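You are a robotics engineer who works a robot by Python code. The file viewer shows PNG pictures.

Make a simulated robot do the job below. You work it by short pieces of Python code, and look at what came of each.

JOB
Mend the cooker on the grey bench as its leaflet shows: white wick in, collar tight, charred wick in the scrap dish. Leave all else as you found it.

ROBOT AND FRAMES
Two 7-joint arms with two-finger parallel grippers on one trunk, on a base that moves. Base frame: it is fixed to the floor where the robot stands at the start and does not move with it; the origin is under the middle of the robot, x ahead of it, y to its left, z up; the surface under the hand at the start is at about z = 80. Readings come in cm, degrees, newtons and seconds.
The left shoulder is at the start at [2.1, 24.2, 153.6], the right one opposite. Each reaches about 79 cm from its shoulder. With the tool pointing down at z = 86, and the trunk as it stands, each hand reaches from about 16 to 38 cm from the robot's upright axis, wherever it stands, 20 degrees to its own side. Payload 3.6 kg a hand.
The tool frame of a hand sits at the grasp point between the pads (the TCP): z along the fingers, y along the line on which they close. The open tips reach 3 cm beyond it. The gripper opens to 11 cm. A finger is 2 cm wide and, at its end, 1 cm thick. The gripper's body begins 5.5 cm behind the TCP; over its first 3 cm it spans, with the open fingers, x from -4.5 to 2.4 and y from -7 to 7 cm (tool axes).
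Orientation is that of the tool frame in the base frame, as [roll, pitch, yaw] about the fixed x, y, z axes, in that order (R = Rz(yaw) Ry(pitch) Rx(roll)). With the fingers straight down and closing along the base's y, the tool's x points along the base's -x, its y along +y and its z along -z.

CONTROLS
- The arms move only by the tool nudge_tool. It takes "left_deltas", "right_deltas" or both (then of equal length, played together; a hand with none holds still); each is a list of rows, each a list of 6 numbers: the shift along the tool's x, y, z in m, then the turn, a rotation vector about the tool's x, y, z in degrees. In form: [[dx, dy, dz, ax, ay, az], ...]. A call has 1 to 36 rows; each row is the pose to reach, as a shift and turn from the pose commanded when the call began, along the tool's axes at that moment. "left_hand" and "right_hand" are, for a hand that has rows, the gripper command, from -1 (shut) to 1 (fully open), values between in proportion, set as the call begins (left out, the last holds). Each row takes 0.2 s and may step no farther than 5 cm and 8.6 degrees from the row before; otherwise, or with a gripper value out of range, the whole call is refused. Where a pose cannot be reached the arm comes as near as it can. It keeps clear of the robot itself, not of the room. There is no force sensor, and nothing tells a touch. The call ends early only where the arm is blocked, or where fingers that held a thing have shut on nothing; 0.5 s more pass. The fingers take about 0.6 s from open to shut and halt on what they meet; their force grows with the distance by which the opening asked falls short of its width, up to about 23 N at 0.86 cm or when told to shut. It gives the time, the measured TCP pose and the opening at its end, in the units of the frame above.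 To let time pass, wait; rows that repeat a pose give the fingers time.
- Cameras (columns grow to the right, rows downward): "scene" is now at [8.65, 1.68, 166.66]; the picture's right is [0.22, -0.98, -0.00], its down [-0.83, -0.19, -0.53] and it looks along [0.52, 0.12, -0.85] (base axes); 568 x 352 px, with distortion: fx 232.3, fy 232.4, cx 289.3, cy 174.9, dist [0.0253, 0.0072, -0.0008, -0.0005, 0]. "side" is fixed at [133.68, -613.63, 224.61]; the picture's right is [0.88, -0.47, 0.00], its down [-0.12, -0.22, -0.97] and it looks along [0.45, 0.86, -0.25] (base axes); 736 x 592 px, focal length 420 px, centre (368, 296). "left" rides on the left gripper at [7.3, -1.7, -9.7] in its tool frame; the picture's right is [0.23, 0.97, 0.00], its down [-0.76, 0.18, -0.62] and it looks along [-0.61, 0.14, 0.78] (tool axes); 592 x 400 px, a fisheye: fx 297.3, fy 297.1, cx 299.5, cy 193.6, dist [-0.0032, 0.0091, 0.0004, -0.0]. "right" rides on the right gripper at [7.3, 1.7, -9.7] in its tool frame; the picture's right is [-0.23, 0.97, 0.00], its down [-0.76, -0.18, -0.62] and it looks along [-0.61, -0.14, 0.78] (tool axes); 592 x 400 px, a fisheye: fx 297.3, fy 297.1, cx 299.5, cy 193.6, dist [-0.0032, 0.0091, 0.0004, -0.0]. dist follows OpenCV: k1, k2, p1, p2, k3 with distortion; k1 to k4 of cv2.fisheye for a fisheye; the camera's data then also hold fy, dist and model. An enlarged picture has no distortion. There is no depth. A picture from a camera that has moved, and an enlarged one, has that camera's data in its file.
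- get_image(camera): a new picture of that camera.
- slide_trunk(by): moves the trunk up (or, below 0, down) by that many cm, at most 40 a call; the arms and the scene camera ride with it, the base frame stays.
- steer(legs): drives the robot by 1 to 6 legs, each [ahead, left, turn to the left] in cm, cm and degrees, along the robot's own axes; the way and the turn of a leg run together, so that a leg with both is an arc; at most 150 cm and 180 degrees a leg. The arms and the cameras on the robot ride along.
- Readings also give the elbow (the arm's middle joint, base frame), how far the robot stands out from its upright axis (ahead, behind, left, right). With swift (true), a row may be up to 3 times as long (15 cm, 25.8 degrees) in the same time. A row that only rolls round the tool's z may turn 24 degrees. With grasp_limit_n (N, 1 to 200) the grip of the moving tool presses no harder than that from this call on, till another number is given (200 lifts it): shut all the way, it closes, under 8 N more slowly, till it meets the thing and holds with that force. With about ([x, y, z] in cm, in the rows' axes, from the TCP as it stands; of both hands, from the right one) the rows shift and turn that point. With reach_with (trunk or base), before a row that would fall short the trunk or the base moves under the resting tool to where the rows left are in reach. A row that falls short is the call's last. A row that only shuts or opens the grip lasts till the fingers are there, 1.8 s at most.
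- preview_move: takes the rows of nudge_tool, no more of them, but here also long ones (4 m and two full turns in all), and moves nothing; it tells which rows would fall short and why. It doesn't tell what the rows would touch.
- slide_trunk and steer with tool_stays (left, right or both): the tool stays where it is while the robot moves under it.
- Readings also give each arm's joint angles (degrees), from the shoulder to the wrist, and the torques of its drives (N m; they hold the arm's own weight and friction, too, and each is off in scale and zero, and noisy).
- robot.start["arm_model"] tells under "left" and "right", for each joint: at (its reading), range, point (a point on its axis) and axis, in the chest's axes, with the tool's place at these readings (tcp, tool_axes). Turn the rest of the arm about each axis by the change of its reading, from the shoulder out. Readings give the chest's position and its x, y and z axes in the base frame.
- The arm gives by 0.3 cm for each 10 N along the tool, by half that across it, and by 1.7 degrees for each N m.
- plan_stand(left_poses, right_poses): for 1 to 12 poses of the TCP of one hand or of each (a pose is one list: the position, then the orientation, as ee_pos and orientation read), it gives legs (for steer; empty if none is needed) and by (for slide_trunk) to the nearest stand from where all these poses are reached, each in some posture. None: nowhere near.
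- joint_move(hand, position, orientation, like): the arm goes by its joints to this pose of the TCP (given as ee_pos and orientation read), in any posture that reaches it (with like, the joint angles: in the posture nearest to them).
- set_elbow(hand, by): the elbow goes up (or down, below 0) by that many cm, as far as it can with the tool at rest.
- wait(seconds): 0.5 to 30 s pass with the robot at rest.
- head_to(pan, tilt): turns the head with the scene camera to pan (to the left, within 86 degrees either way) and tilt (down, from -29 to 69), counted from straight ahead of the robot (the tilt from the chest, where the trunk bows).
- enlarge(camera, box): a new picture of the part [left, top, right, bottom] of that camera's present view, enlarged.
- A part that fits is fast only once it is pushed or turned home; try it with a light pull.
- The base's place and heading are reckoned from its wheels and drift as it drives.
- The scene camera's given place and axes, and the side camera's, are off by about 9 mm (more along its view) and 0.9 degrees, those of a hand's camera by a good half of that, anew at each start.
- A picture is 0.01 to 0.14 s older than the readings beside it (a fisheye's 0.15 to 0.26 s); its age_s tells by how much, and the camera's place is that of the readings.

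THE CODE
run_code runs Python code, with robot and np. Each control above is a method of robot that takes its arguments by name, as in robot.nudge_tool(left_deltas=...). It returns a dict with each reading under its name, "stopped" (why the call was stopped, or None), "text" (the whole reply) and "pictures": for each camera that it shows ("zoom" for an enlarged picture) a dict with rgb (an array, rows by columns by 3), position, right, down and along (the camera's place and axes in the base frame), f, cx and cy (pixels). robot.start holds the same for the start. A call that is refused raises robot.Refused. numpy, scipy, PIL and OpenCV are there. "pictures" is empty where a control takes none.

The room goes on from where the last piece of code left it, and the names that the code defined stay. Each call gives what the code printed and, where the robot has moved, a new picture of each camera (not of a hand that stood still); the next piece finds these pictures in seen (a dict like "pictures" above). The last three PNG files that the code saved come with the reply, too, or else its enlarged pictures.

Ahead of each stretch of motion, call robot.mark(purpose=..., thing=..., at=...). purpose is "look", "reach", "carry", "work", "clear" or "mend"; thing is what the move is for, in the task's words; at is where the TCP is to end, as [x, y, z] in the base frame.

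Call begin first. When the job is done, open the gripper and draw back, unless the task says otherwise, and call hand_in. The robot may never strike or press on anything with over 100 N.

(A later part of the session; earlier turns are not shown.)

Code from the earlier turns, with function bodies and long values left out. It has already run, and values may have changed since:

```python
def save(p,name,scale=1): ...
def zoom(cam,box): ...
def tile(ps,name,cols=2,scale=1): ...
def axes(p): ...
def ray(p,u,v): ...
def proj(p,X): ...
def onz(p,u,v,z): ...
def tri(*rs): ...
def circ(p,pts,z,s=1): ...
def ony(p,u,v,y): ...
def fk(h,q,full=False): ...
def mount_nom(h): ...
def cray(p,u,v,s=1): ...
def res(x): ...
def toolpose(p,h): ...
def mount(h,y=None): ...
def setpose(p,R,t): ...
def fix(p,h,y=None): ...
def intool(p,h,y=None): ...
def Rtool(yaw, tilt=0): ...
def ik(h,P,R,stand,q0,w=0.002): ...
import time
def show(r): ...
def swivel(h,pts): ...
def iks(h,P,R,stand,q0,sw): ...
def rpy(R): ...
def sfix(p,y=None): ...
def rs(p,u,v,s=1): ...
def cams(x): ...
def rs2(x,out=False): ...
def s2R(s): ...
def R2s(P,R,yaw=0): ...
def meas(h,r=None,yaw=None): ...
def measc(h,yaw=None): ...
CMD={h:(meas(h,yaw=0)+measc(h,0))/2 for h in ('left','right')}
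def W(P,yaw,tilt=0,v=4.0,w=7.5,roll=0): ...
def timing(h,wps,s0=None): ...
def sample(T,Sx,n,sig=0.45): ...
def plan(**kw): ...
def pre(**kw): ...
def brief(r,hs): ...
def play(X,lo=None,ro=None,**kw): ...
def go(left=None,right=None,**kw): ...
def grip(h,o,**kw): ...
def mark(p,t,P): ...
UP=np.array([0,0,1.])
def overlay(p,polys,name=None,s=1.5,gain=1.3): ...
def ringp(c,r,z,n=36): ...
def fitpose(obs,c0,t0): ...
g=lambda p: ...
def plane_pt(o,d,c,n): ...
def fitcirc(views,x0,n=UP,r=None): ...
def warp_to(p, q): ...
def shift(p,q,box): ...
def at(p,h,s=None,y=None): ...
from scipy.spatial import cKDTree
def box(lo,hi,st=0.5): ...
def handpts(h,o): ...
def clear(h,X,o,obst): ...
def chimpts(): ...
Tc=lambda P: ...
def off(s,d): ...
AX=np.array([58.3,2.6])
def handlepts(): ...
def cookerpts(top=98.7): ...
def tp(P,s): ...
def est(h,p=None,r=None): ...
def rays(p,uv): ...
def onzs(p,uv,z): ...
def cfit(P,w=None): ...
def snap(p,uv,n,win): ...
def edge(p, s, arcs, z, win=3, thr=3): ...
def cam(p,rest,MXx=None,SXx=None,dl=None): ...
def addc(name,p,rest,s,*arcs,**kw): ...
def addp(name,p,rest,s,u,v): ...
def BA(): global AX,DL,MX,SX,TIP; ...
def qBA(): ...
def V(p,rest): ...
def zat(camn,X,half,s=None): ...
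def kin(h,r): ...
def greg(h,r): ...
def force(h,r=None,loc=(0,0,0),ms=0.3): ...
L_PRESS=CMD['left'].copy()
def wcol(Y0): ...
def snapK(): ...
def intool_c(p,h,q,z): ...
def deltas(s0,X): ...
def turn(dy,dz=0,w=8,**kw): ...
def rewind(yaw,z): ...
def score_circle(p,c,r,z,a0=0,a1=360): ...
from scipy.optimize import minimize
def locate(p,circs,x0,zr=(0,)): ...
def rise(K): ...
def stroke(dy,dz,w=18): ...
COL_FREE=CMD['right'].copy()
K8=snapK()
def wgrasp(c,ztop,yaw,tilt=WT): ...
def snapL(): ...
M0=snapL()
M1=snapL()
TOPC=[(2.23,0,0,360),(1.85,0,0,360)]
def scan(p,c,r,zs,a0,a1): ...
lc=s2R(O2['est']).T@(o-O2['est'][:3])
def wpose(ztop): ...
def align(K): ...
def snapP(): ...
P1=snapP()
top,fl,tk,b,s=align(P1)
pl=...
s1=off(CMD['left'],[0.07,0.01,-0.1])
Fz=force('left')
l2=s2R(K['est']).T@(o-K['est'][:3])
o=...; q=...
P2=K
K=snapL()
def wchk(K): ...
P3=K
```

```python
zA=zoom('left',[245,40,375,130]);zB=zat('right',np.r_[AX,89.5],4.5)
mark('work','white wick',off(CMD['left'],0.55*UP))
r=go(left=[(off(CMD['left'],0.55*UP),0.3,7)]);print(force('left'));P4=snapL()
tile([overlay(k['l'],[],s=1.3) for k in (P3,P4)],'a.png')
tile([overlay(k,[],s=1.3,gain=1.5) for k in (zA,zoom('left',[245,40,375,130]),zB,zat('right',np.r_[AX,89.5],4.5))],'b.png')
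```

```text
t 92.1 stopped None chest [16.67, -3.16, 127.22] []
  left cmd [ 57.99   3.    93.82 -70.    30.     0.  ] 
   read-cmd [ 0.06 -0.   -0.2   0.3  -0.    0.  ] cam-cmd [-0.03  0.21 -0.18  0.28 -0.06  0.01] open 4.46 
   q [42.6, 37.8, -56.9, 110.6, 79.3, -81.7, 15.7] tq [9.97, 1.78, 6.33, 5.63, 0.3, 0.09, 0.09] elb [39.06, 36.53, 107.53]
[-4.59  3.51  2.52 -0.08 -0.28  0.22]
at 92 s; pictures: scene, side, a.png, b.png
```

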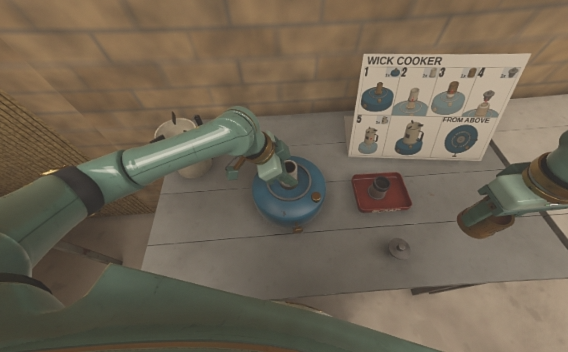

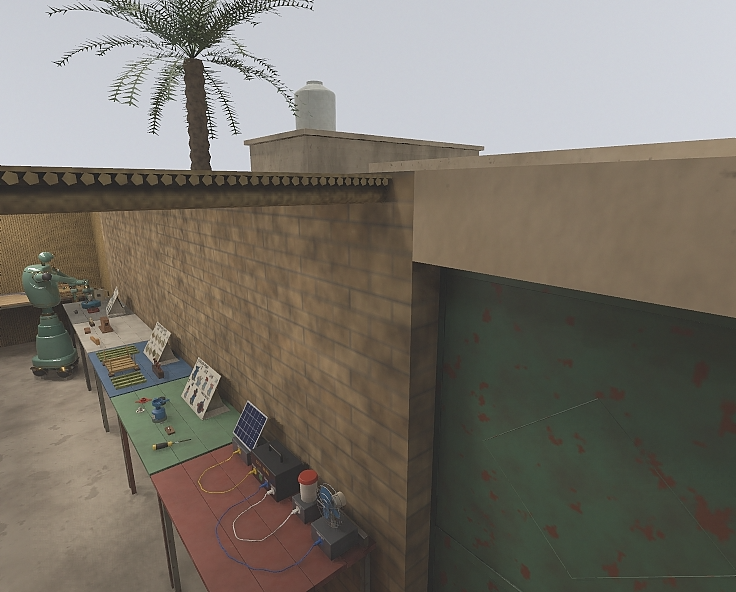

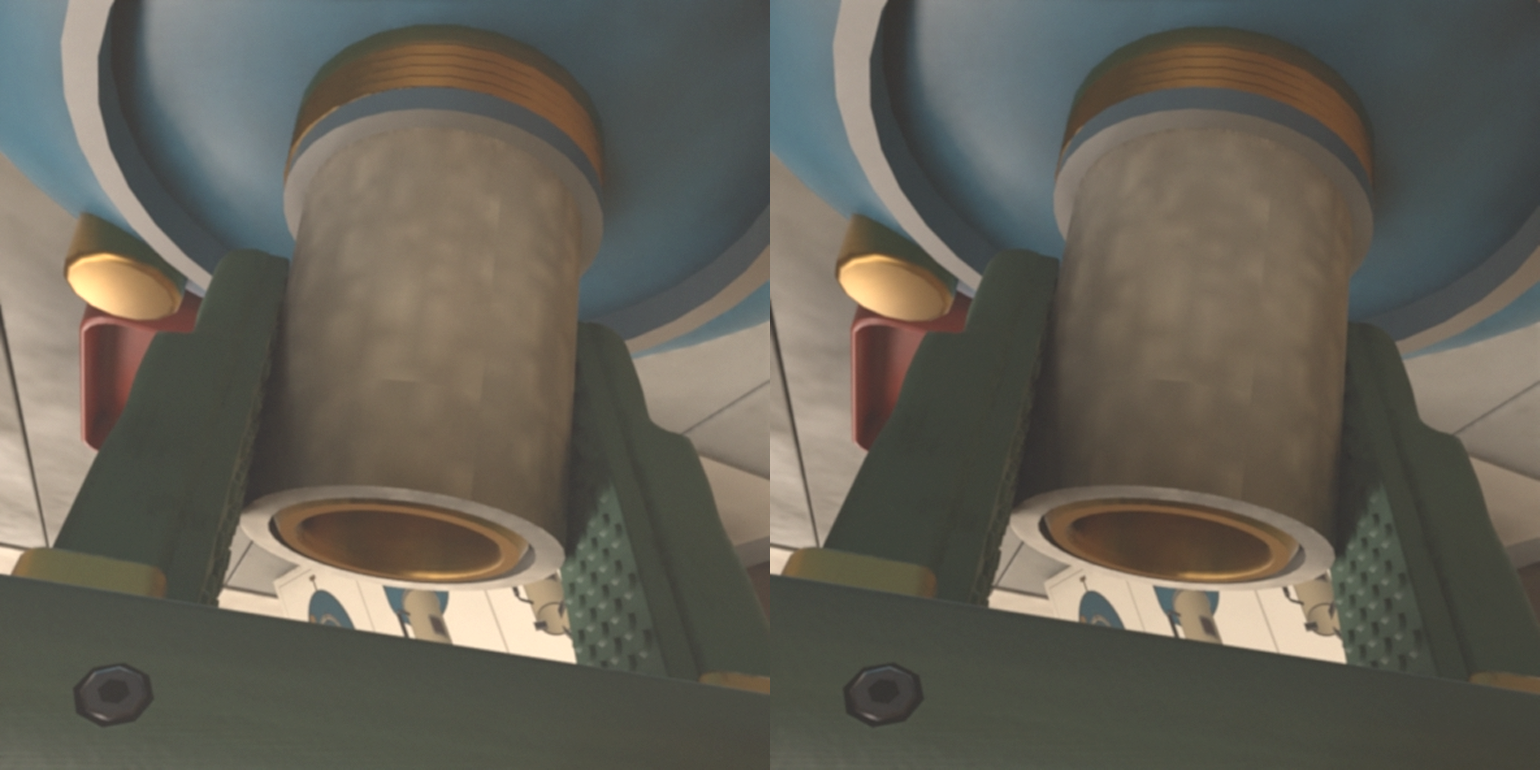

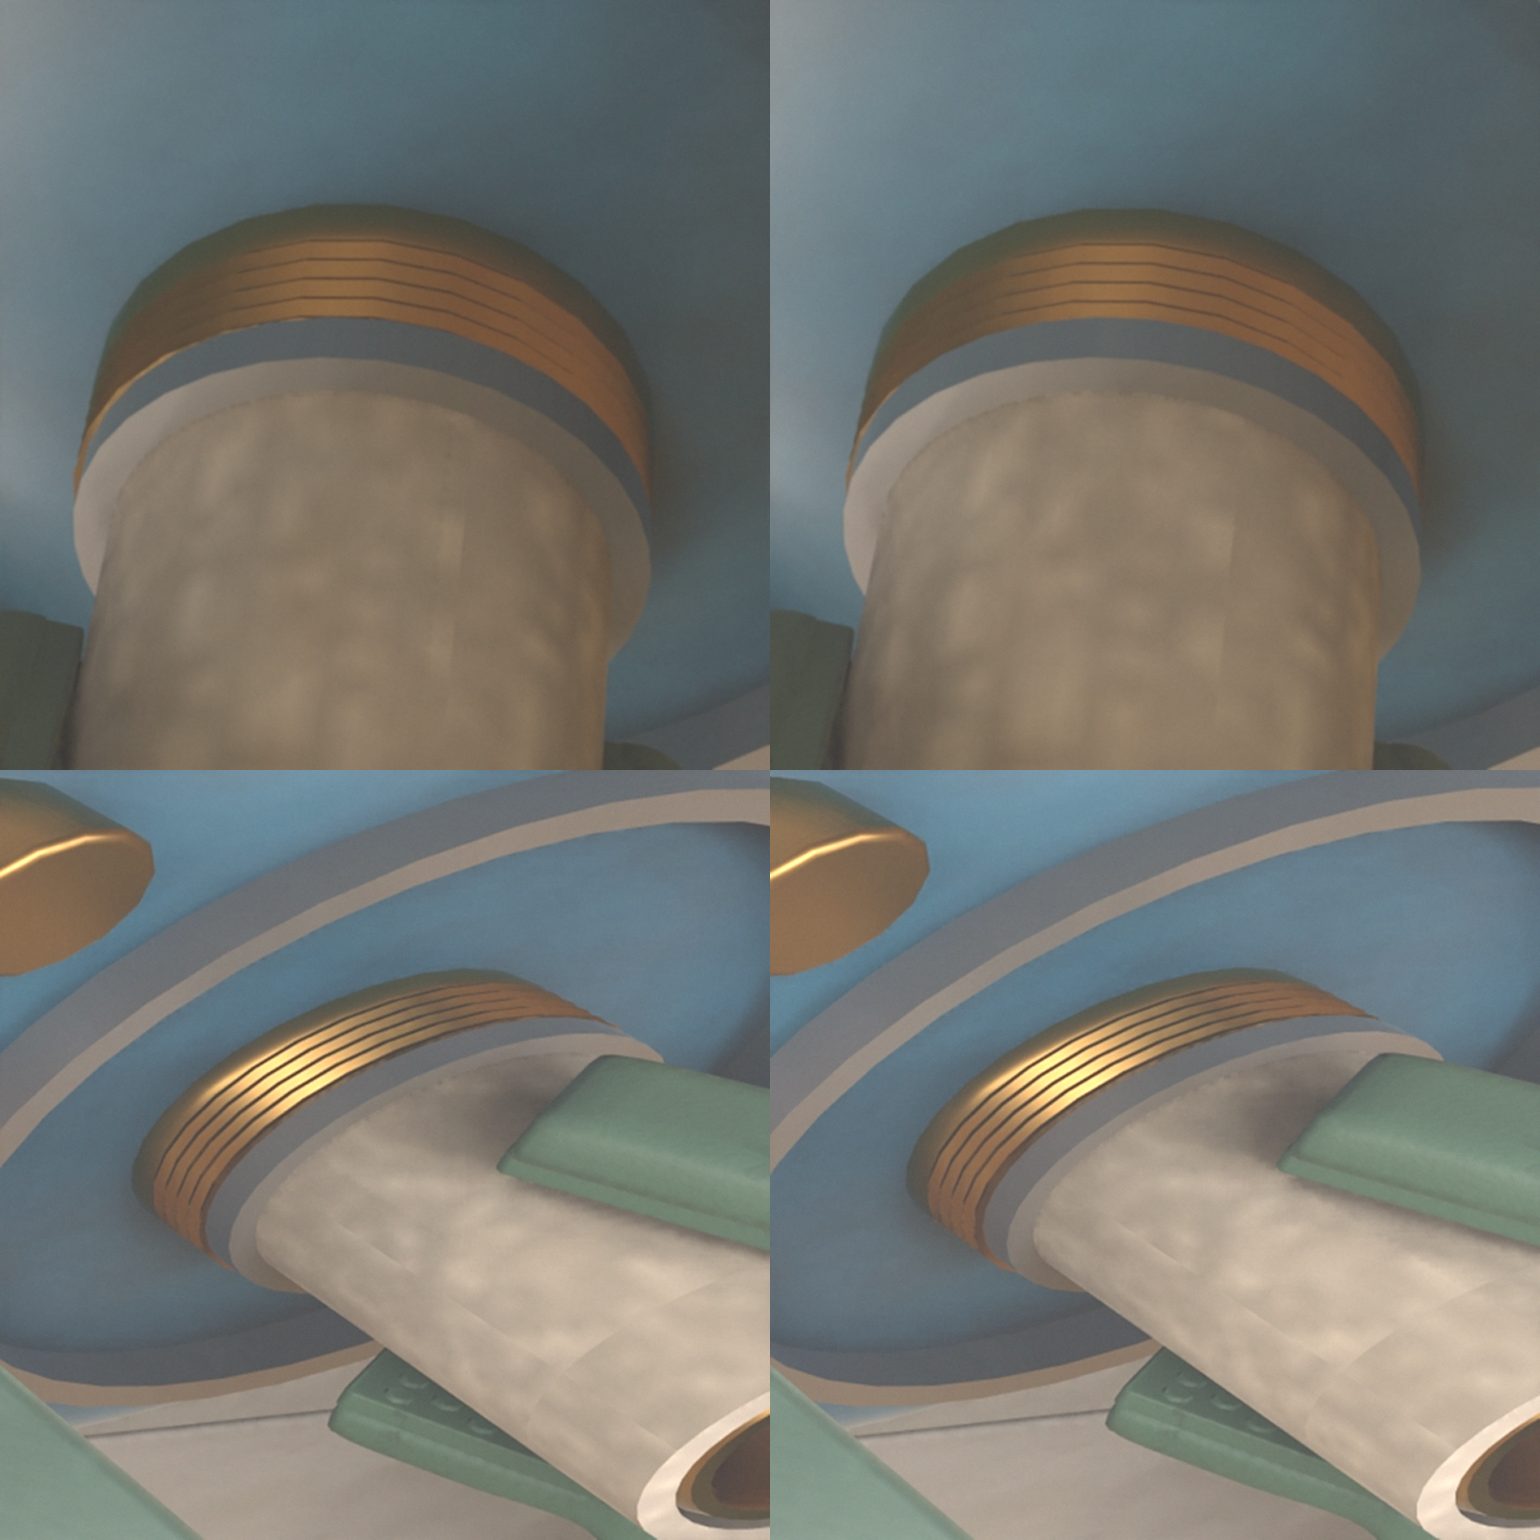

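```python
sl=CMD['left'];LP=off(L_PRESS,-0.05*UP)
wl=[1.5,W([55.8,8.4,94],-67,39,v=2,w=5),(off(LP,1.8*UP),2,5),(LP,0.5,5)]
ab=COL_FREE.copy();ab[2]=101.0
wr=[3,W([56,-4,103],20,0,v=4),(ab,1.8,7)]
X=plan(left=wl,right=wr);pre(left=wl,right=wr)
c=np.array([cKDTree(tp(handpts('right',5.5),b)).query(tp(handpts('left',6.2),a))[0].min() for a,b in zip(X['left'],X['right'])]);print(c);assert c.min()>4
Kp=snapK();print(locate(intool(Kp['r'],'right'),[(2.78,0,-110,120),(2.96,4.33,-45,70)],[0,0,-0.25]), scan(intool(Kp['r'],'right'),[-0.024,-0.028],2.96,np.arange(4.5,6.5,.02),-30,55))
```

```text
{'left': 17, 'right': 17} every row is in reach
[33.1  33.2  34.16 34.6  32.64 30.05 27.41 24.5  21.3  18.38 15.91 12.95 11.08  9.66  8.26  7.1   6.76]
[-0.02 -0.03 -0.23] [(5.66, 5.0), (4.78, 0.9), (6.46, 0.7)]
at 92 s; pictures: scene, side, 347_zoom.png, 348_zoom.png, 349_zoom.png
```

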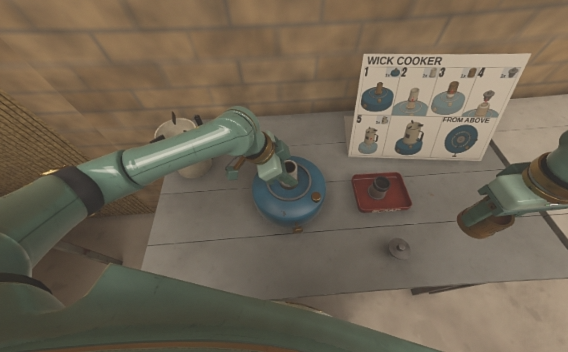

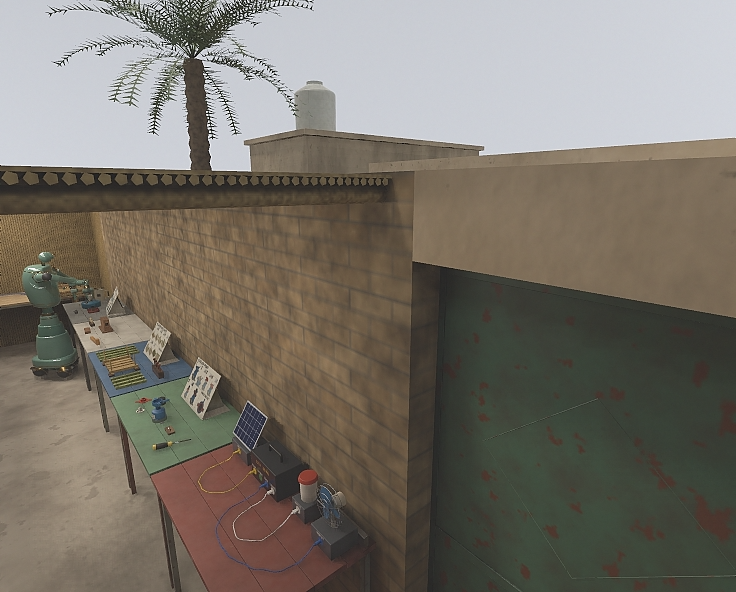

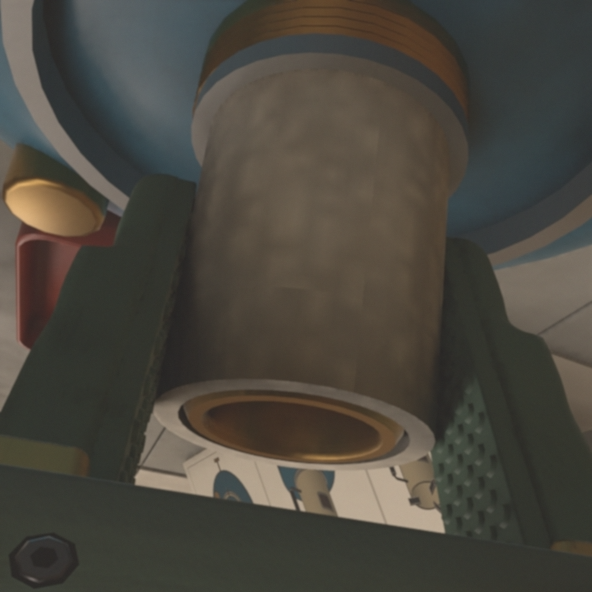

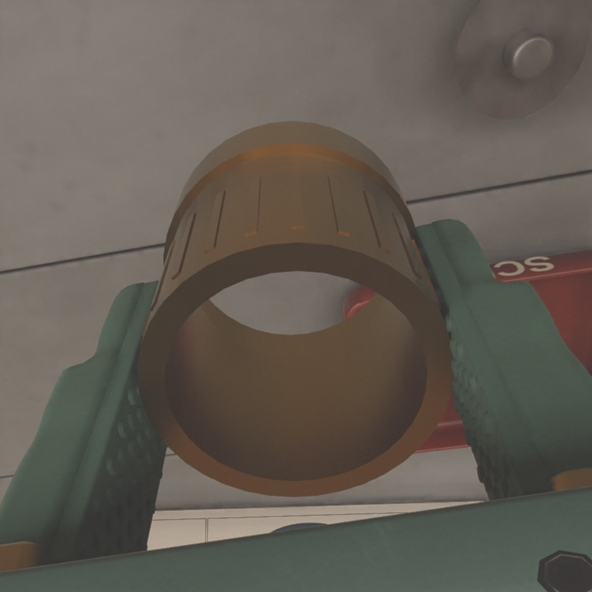

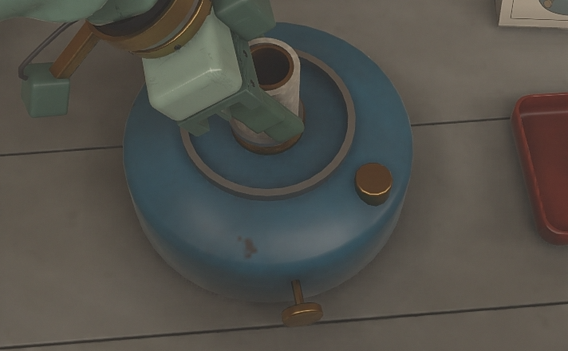

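```python
ab[2]=101.1;wr=[3,W([56,-4,103.2],20,0,v=4),W([58.1,1.9,103],20,0,v=2.5),(ab,1.0,7)]
mark('carry','collar',COL_FREE)
r=go(left=wl,right=wr,lo=6.2);print(force('left',loc=(.95,0,3.1)),force('right'))
def colalign():
    K=snapK();K['r2']=zoom('right',[205,0,405,170]);p=intool(K['r2'],'right');z=K['est'][2]-88.59
    t=locate(p,[(6.06,0,-110,120),(5.55,0,-110,120)],[0,0,z],(-.08,0,.08));print('tank ring in tool',np.round(t,3).tolist(),'expected z',z)
    K['s']=zat('scene',np.r_[AX,95],6);return K,t,p
Q0,t,p=colalign()
p8=intool(K8['r'],'right');print('ref',locate(p8,[(6.06,0,40,120),(5.55,0,40,120),(6.06,0,-110,-20),(5.55,0,-110,-20)],[0,0,13.3],(-.08,0,.08)))
overlay(p,[ringp(t,6.06,t[2],60),ringp(t,2.57,t[2]-0.77)],'a.png',1.6);overlay(sfix(Q0['s']),[ringp(AX,6.06,88.59,60),ringp(AX,2.96,88.59+t[2]-5.66),ringp(AX,2.57,89.36)],'b.png',2,1.5)
```

```text
t 96.2 stopped None chest [16.63, -3.18, 127.2] []
  left cmd [ 54.44  10.85  89.63 -65.    50.     0.  ] 
   read-cmd [ 0.14  0.02  0.52  0.4   0.7  -0.4 ] cam-cmd [ 0.01  0.23  0.59  0.61  0.78 -0.52] open 6.25 
   q [16.7, 55.2, -44.9, 114.4, 77.3, -38.7, -16.8] tq [2.63, 3.82, 1.0, 0.66, -0.36, -0.72, -0.11] elb [28.8, 44.49, 108.67]
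  right cmd [ 58.36   2.61 101.1   20.     0.     0.  ] 
   read-cmd [-0.23 -0.17 -0.08  0.1  -0.    0.  ] cam-cmd [-0.06 -0.13 -0.21  0.01 -0.08 -0.1 ] open 5.41 
   q [100.0, -8.1, -111.1, 72.9, -102.3, 84.1, -151.2] tq [13.55, 2.58, 3.94, -1.39, 0.0, 0.23, 0.1] elb [47.74, -23.0, 128.84]
[  5.33  -6.29 -19.88  -0.62  -0.19  -0.26] [-0.29 -1.11  1.15  0.24 -0.12 -0.02]
tank ring in tool [-0.112, 0.145, 12.643] expected z 12.36622995912525
ref [-0.   -0.08 13.03]
at 96 s; pictures: scene, right, left, side, a.png, b.png
```

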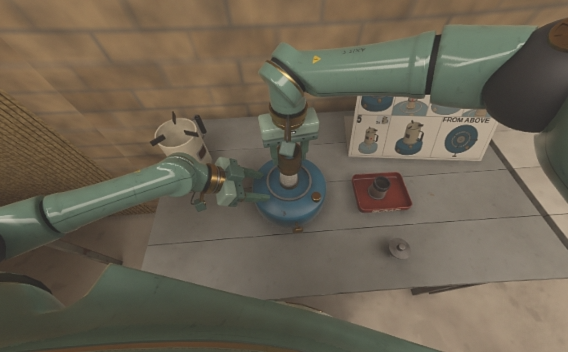

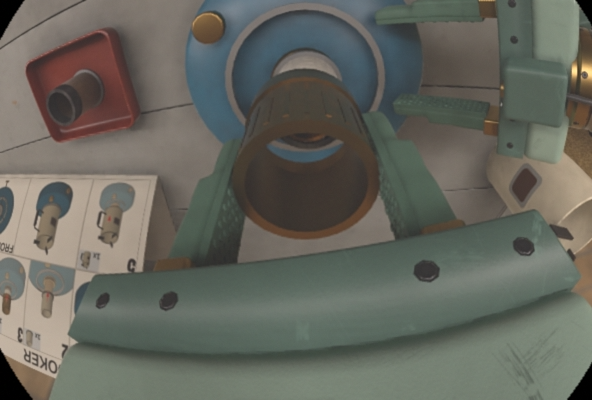

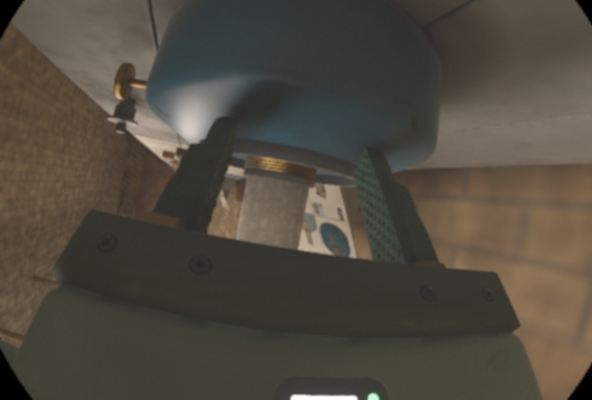

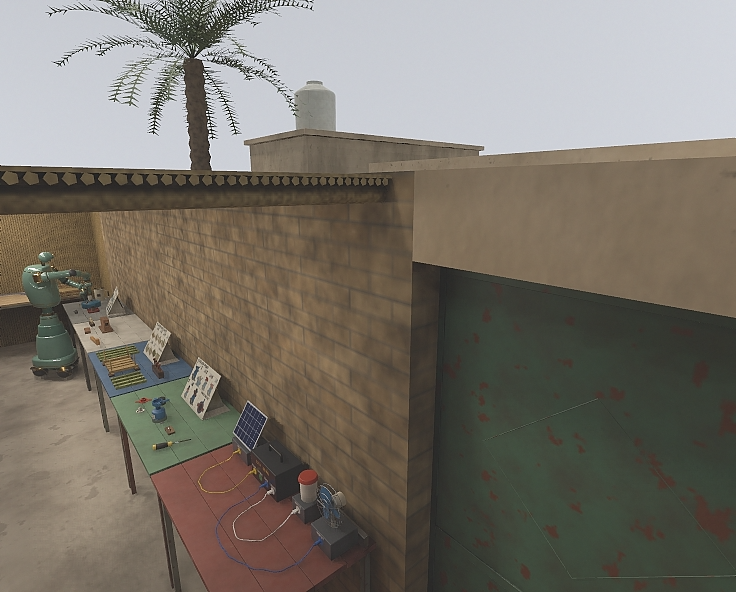

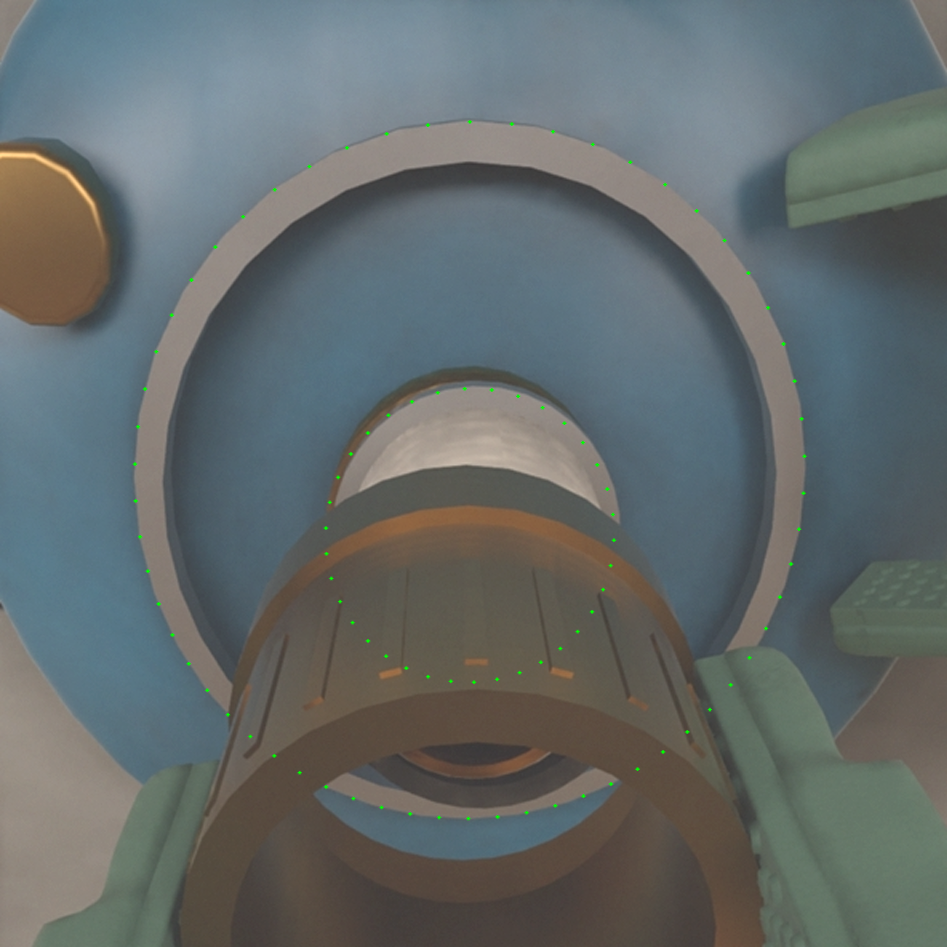

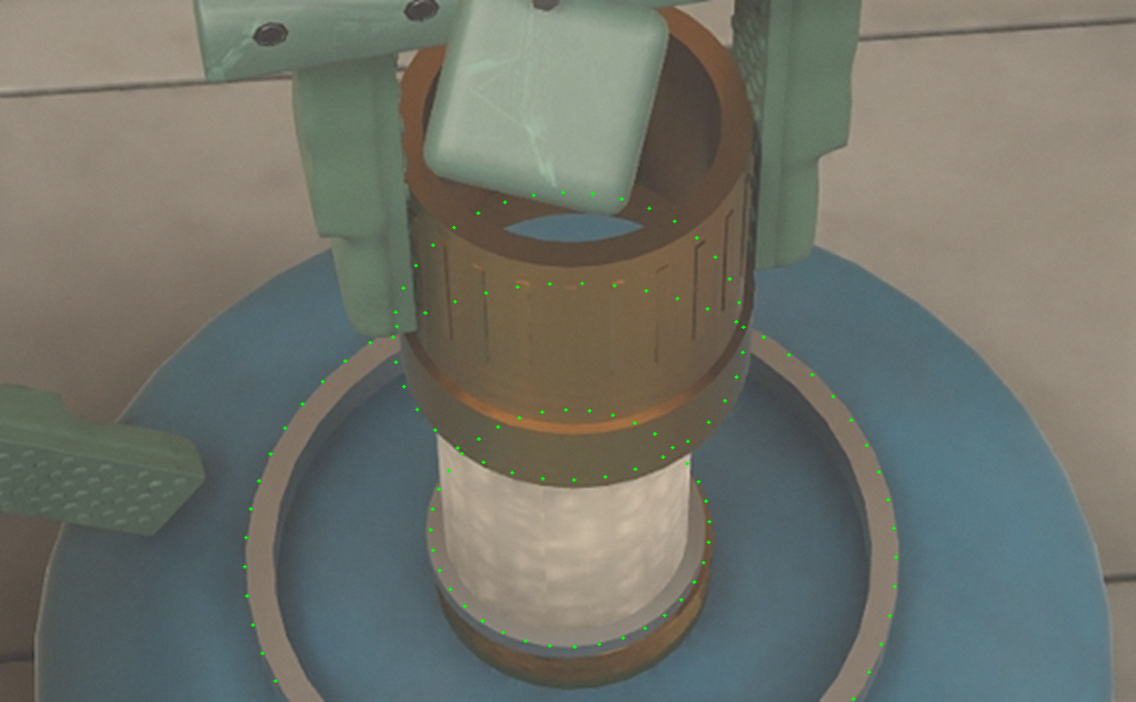

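```python
def fixz(p,circs,x0):
    f=lambda x:-sum(score_circle(p,x,r,x0[2]+dz,a0,a1) for r,dz,a0,a1 in circs)
    st=min(([x0[0]+i,x0[1]+j] for i in np.arange(-.12,.13,.04) for j in np.arange(-.12,.13,.04)),key=f)
    return minimize(f,st,method='Nelder-Mead',options=dict(initial_simplex=np.array(st)+np.r_[np.zeros((1,2)),np.eye(2)*.03],xatol=.002)).x
wf=fixz(p,[(2.57,0,-60,85),(2.23,0,-50,75)],t+[0,0.08,-0.77]);print(wf,wf-t[:2])
CC=np.array([-0.024,-0.028])
d=s2R(CMD['right'])@np.r_[wf-CC,0];print(d)
s1=off(CMD['right'],d-0.3*UP);s2=s1.copy();s2[2]=99.2
r=go(right=[(s1,0.3,7),(s2,0.7,7)]);print(force('right'))
Q1,t,p=colalign();wf=fixz(p,[(2.57,0,-50,75),(2.23,0,-40,65)],t+[0,0.08,-0.77]);print(wf,wf-t[:2])
p1=intool(Q1['r'],'right');wt=fixz(p1,[(2.23,0,140,245),(1.85,0,145,240)],np.r_[wf,t[2]-6.17]);tt=fixz(p1,[(1.67,0,150,235),(1.45,0,160,225)],np.r_[t[:2],t[2]-6.17]);print(wt,tt)
overlay(p1,[ringp(t,6.06,t[2],60),ringp(wf,2.57,t[2]-0.77),ringp(wf,2.23,t[2]-6.17),ringp(CC,2.3,4.1),ringp(CC,2.3,-0.23)],'a.png',2,1.6)
```

```text
[-0.1   0.25] [0.01 0.11]
[-0.02  0.29  0.  ]
t 97.9 stopped None chest [16.63, -3.18, 127.2] []
  right cmd [58.34  2.9  99.2  20.    0.    0.  ] 
   read-cmd [-0.16 -0.07 -0.08  0.1  -0.    0.  ] cam-cmd [-0.   -0.13 -0.07  0.05  0.02 -0.12] open 5.41 
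   q [97.7, -9.2, -112.2, 71.0, -103.0, 82.6, -150.9] tq [13.63, 1.87, 3.79, -1.34, -0.02, 0.21, 0.07] elb [47.73, -22.48, 127.68]
[ 0.03 -0.38  0.92  0.09 -0.08  0.01]
tank ring in tool [0.146, -0.251, 10.595] expected z 10.533289582765136
[ 0.15 -0.14] [0.01 0.11]
[ 0.15 -0.15] [ 0.14 -0.24]
at 98 s; pictures: scene, right, side, a.png
```

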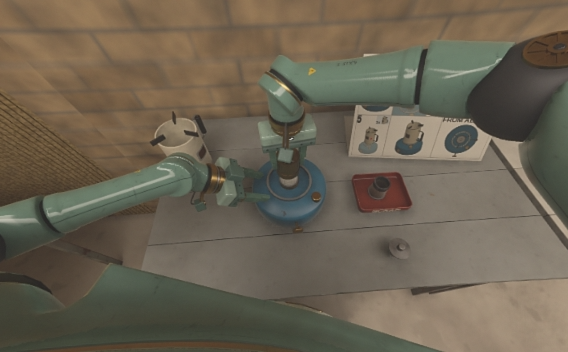

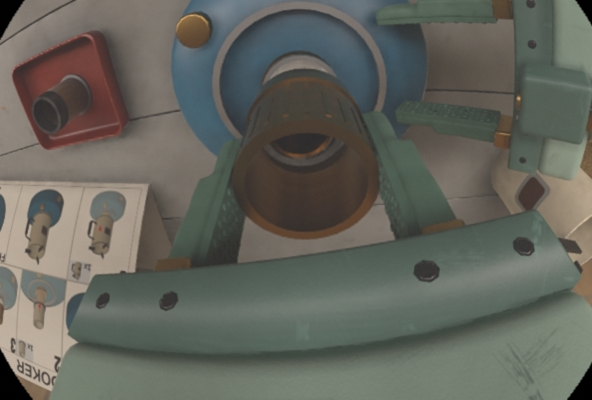

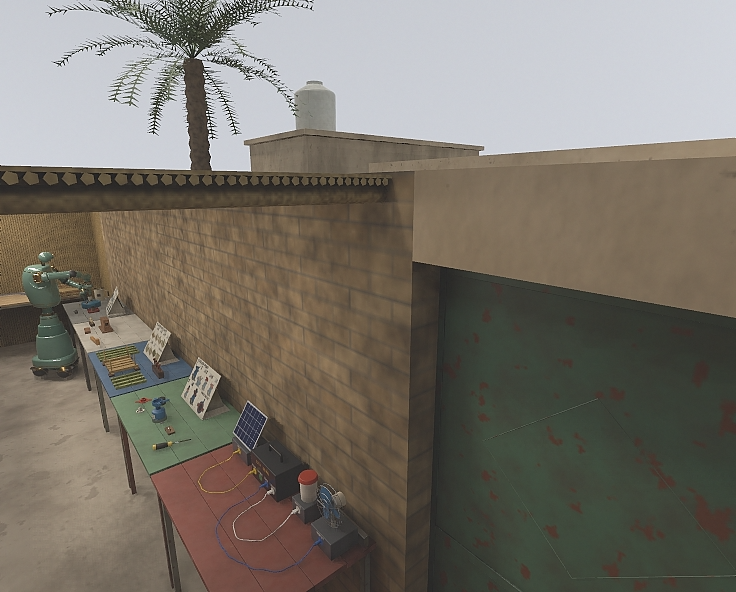

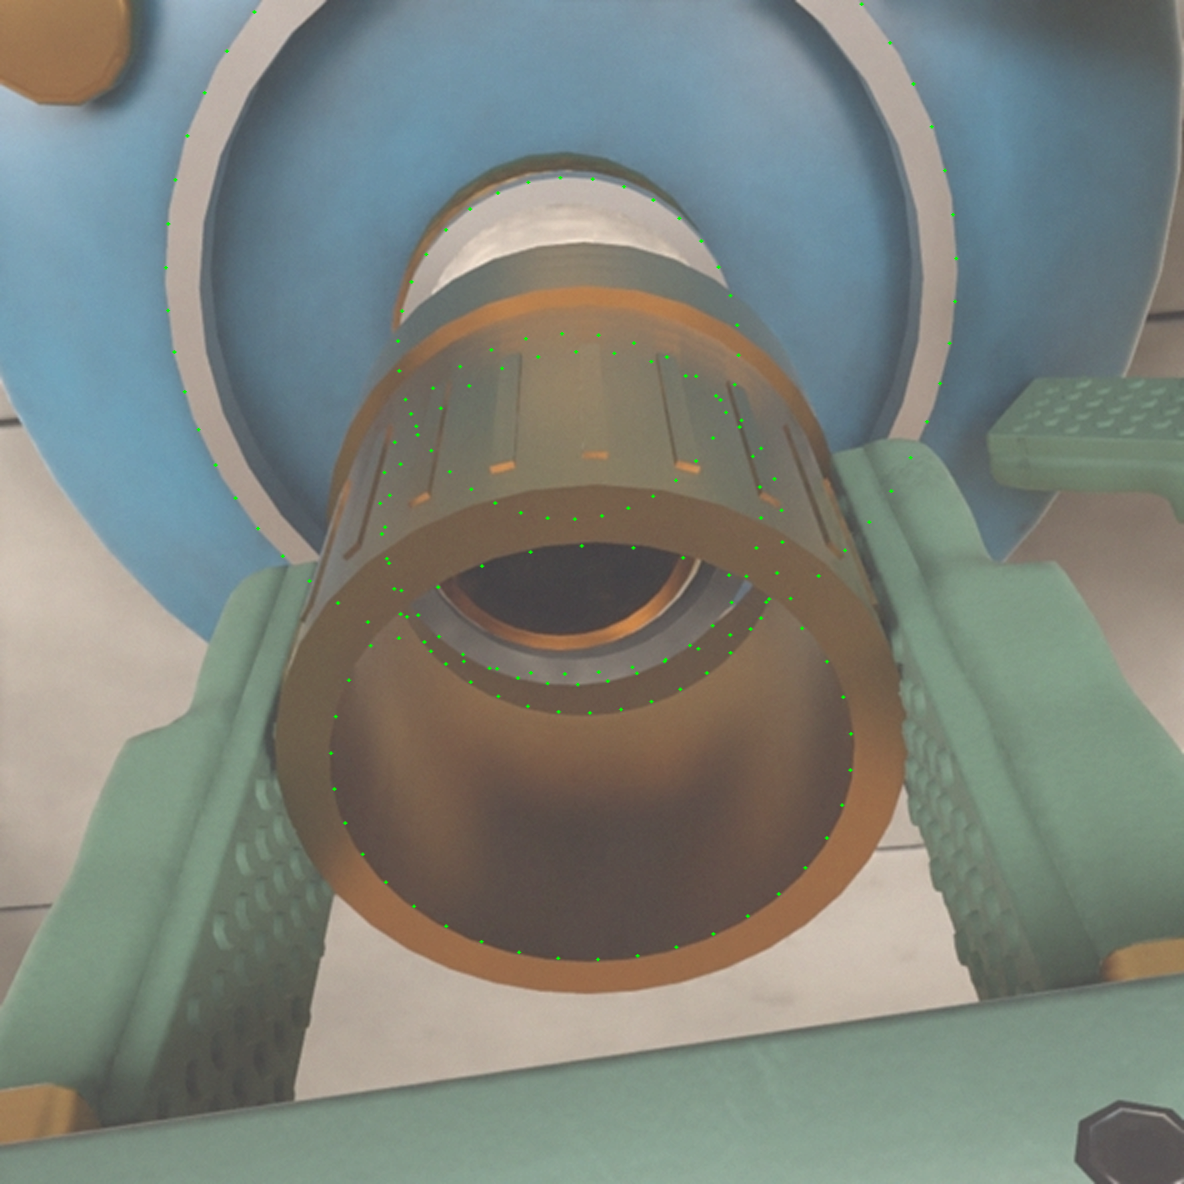

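```python
time.sleep(0.5)
Q1b,t,p=colalign();wf=fixz(p,[(2.57,0,-50,75),(2.23,0,-40,65)],t+[0,0.08,-0.77]);print(wf,Q1['r2']['age_s'],Q1b['r2']['age_s'],Q0['r2']['age_s'],Q1b['est']-Q1['est'])
print(robot.get_image(camera='right')['taken']);overlay(Q1b['s'],[],'a.png',1.2)
```

```text
tank ring in tool [0.146, -0.251, 10.595] expected z 10.533289582765136
[ 0.15 -0.14] 0.185 0.185 0.199 [0. 0. 0. 0. 0. 0.]
at 98 s; pictures: a.png
```

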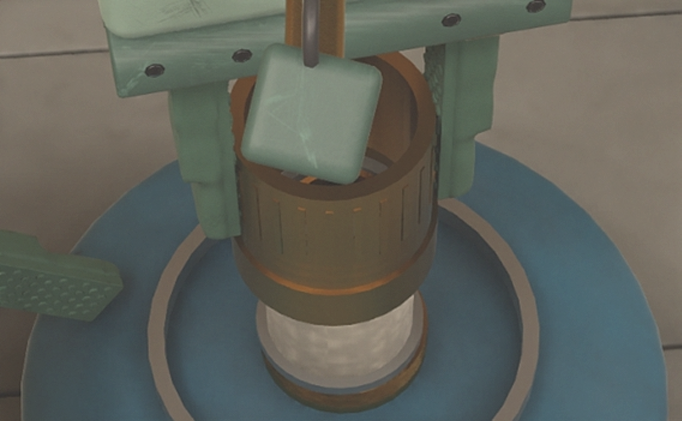

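```python
def wickoff():
    K,t,p=colalign();p1=intool(K['r'],'right');wt=fixz(p1,[(2.23,0,150,235),(1.85,0,145,240)],t+[0.01,0.1,-6.17]);print('wick-collar',np.round(wt-CC,3).tolist(),'tank-collar',np.round(t[:2]-CC,3).tolist(),'bore above wick',round(t[2]-6.17-4.1,2))
    print('collar',locate(p1,[(2.78,0,-110,120),(2.96,4.33,-45,70)],[0,0,-0.25]));return K,t,wt
d=s2R(CMD['right'])@np.r_[wf-CC+[0,-0.02],0];s1=off(CMD['right'],d-0.1*UP)
r=play({'right':[s1,s1]});print(force('right'));Q2,t,wt=wickoff();overlay(Q2['r'],[],'a.png',1.5,1.6)
```

```text
t 98.4 stopped None chest [16.63, -3.18, 127.2] []
  right cmd [58.21  2.71 99.1  20.    0.    0.  ] 
   read-cmd [-0.19 -0.07 -0.1   0.1  -0.    0.  ] cam-cmd [-0.15  0.01 -0.13  0.09  0.07 -0.07] open 5.41 
   q [97.7, -8.8, -112.3, 71.9, -103.2, 82.4, -150.3] tq [13.66, 2.03, 3.81, -1.42, 0.08, 0.32, 0.08] elb [47.44, -22.54, 127.85]
[ 0.14 -0.76  1.3   0.11  0.06 -0.01]
tank ring in tool [-0.081, -0.145, 10.496] expected z 10.395508798086667
wick-collar [-0.044, -0.017] tank-collar [-0.057, -0.117] bore above wick 0.23
collar [-0.02 -0.03 -0.23]
at 98 s; pictures: scene, side, a.png
```

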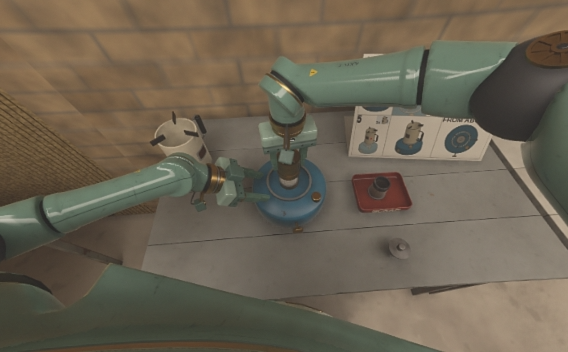

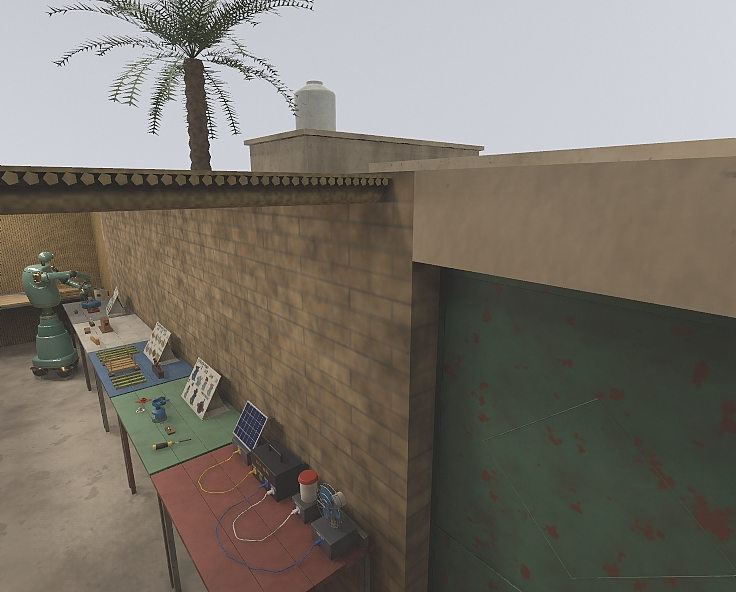

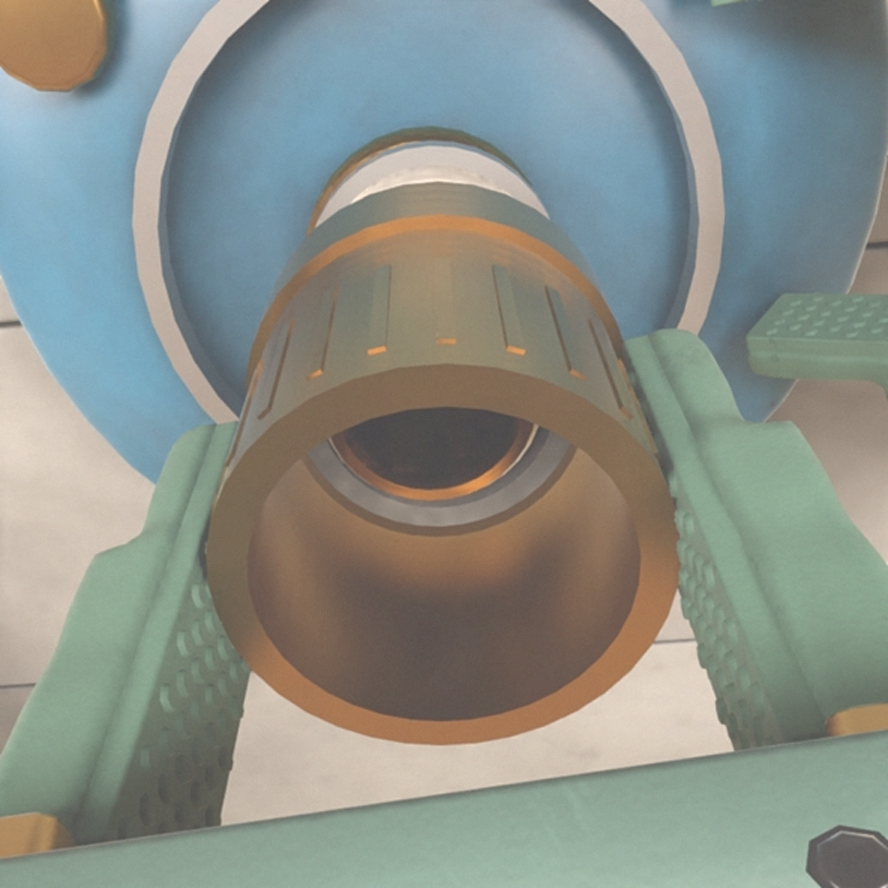

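```python
s1=off(CMD['right'],s2R(CMD['right'])@[-0.02,-0.01,0]-0.65*UP);r=go(right=[(s1,0.3,7)]);Fz=force('right');print(Fz);Q3,t,wt=wickoff();K=Q3
if Fz[2]>-3 and t[2]-10.27<-0.15:
    d=s2R(CMD['right'])@np.r_[t[:2]-CC,0];s1=off(CMD['right'],d-1.0*UP);s2=s1.copy();s2[2]=95.35
    r=go(right=[(s1,0.8,7),(s2,0.8,7),0.7]);print(force('right'));Q4,t,wt=wickoff();K=Q4
tile([overlay(K[k],[],s=1.3) for k in 'rl'],'a.png')
```

```text
t 99.5 stopped None chest [16.62, -3.25, 127.23] []
  right cmd [58.24  2.71 98.45 20.    0.    0.  ] 
   read-cmd [-0.18 -0.06  0.25  0.1   0.1   0.1 ] cam-cmd [-0.24 -0.09  0.23  0.09  0.08 -0.05] open 5.4 
   q [97.3, -9.0, -112.5, 71.5, -103.3, 82.0, -150.3] tq [11.14, 1.02, 2.71, -1.77, -0.24, -0.27, 0.08] elb [47.62, -22.44, 127.6]
[ 3.18  3.24 -6.29 -0.15  0.14 -0.01]
tank ring in tool [-0.115, -0.178, 10.172] expected z 10.100870546710468
wick-collar [-0.151, -0.032] tank-collar [-0.091, -0.15] bore above wick -0.1
collar [-0.06 -0.04 -0.24]
at 100 s; pictures: scene, right, side, a.png
```

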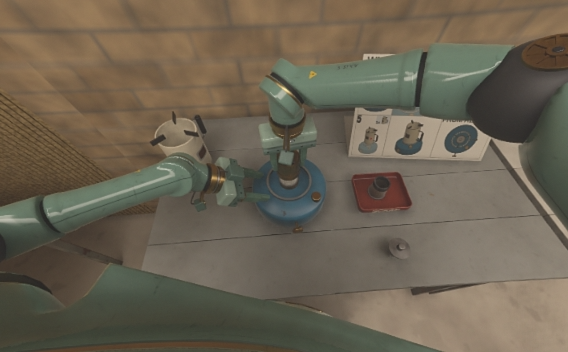

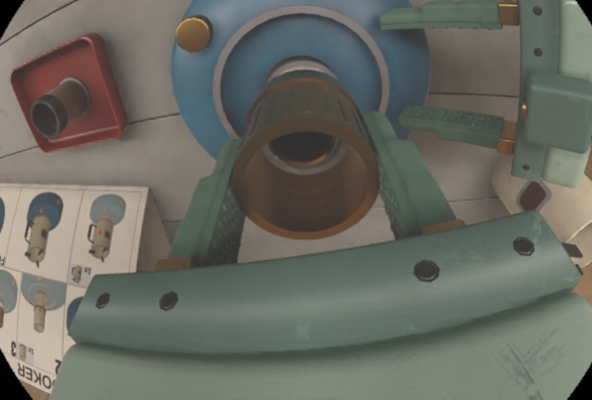

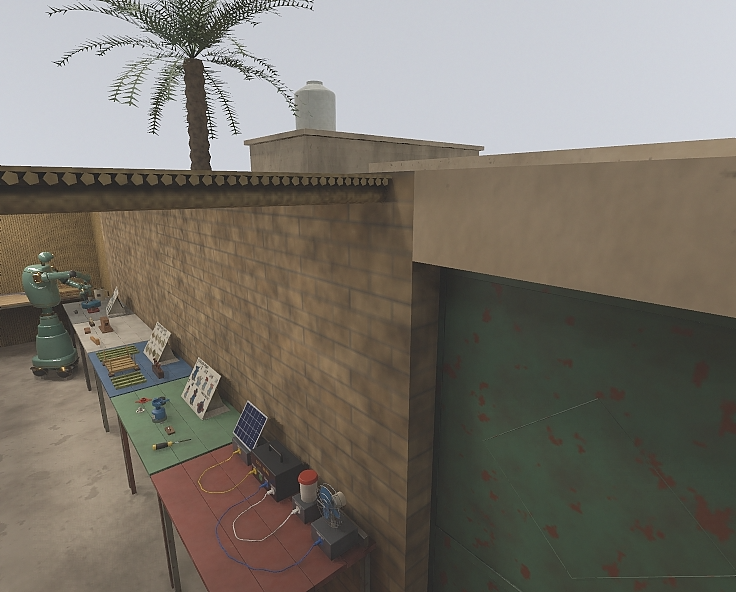

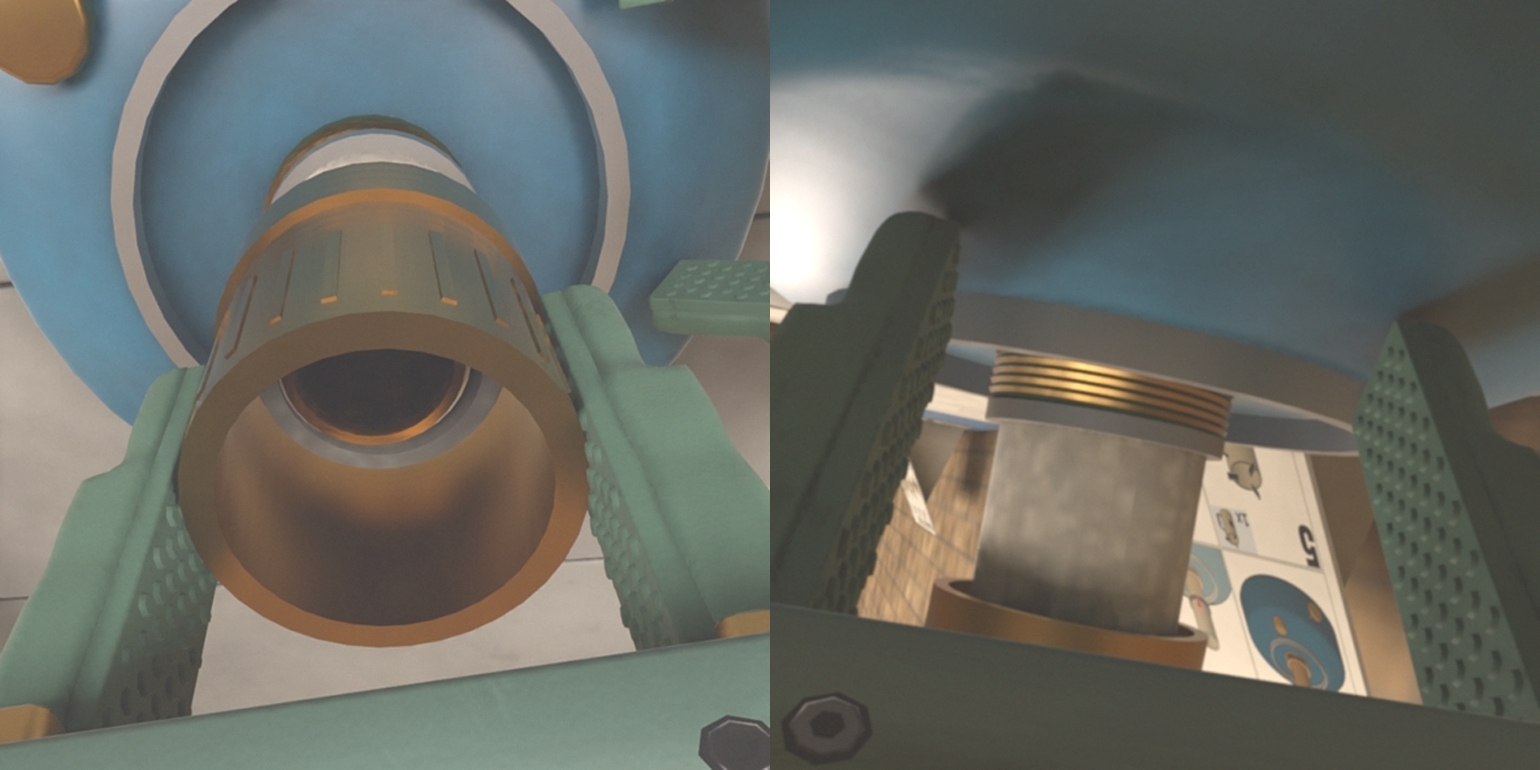

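```python
mark('mend','collar',COL_FREE)
Rr=s2R(CMD['right']);s1=off(CMD['right'],Rr@[-0.05,-0.03,0]+0.22*UP);s2=off(s1,Rr@[-0.08,-0.04,0]);s3_=off(s2,-0.25*UP)
r=play({'right':[s1,s2,s3_,s3_]});Fz=force('right');print(Fz);Q3,t,wt=wickoff();K=Q3
tile([overlay(K[k],[],s=1.3) for k in 'rl'],'a.png')
```

```text
t 100.5 stopped None chest [16.7, -3.25, 127.18] []
  right cmd [58.38  2.69 98.42 20.    0.    0.  ] 
   read-cmd [-0.11 -0.09 -0.19  0.1  -0.    0.  ] cam-cmd [ 0.04  0.1  -0.13  0.06  0.09 -0.03] open 5.4 
   q [96.8, -9.2, -112.7, 70.8, -103.3, 81.8, -150.7] tq [13.09, 1.98, 3.86, -1.25, 0.05, 0.25, 0.09] elb [47.63, -22.7, 126.92]
[-0.1  -0.54  0.61  0.15 -0.03 -0.01]
tank ring in tool [0.051, -0.14, 9.824] expected z 9.671099043075543
wick-collar [0.007, -0.013] tank-collar [0.075, -0.112] bore above wick -0.45
collar [-0.08 -0.04 -0.24]
at 101 s; pictures: scene, right, side, a.png
```

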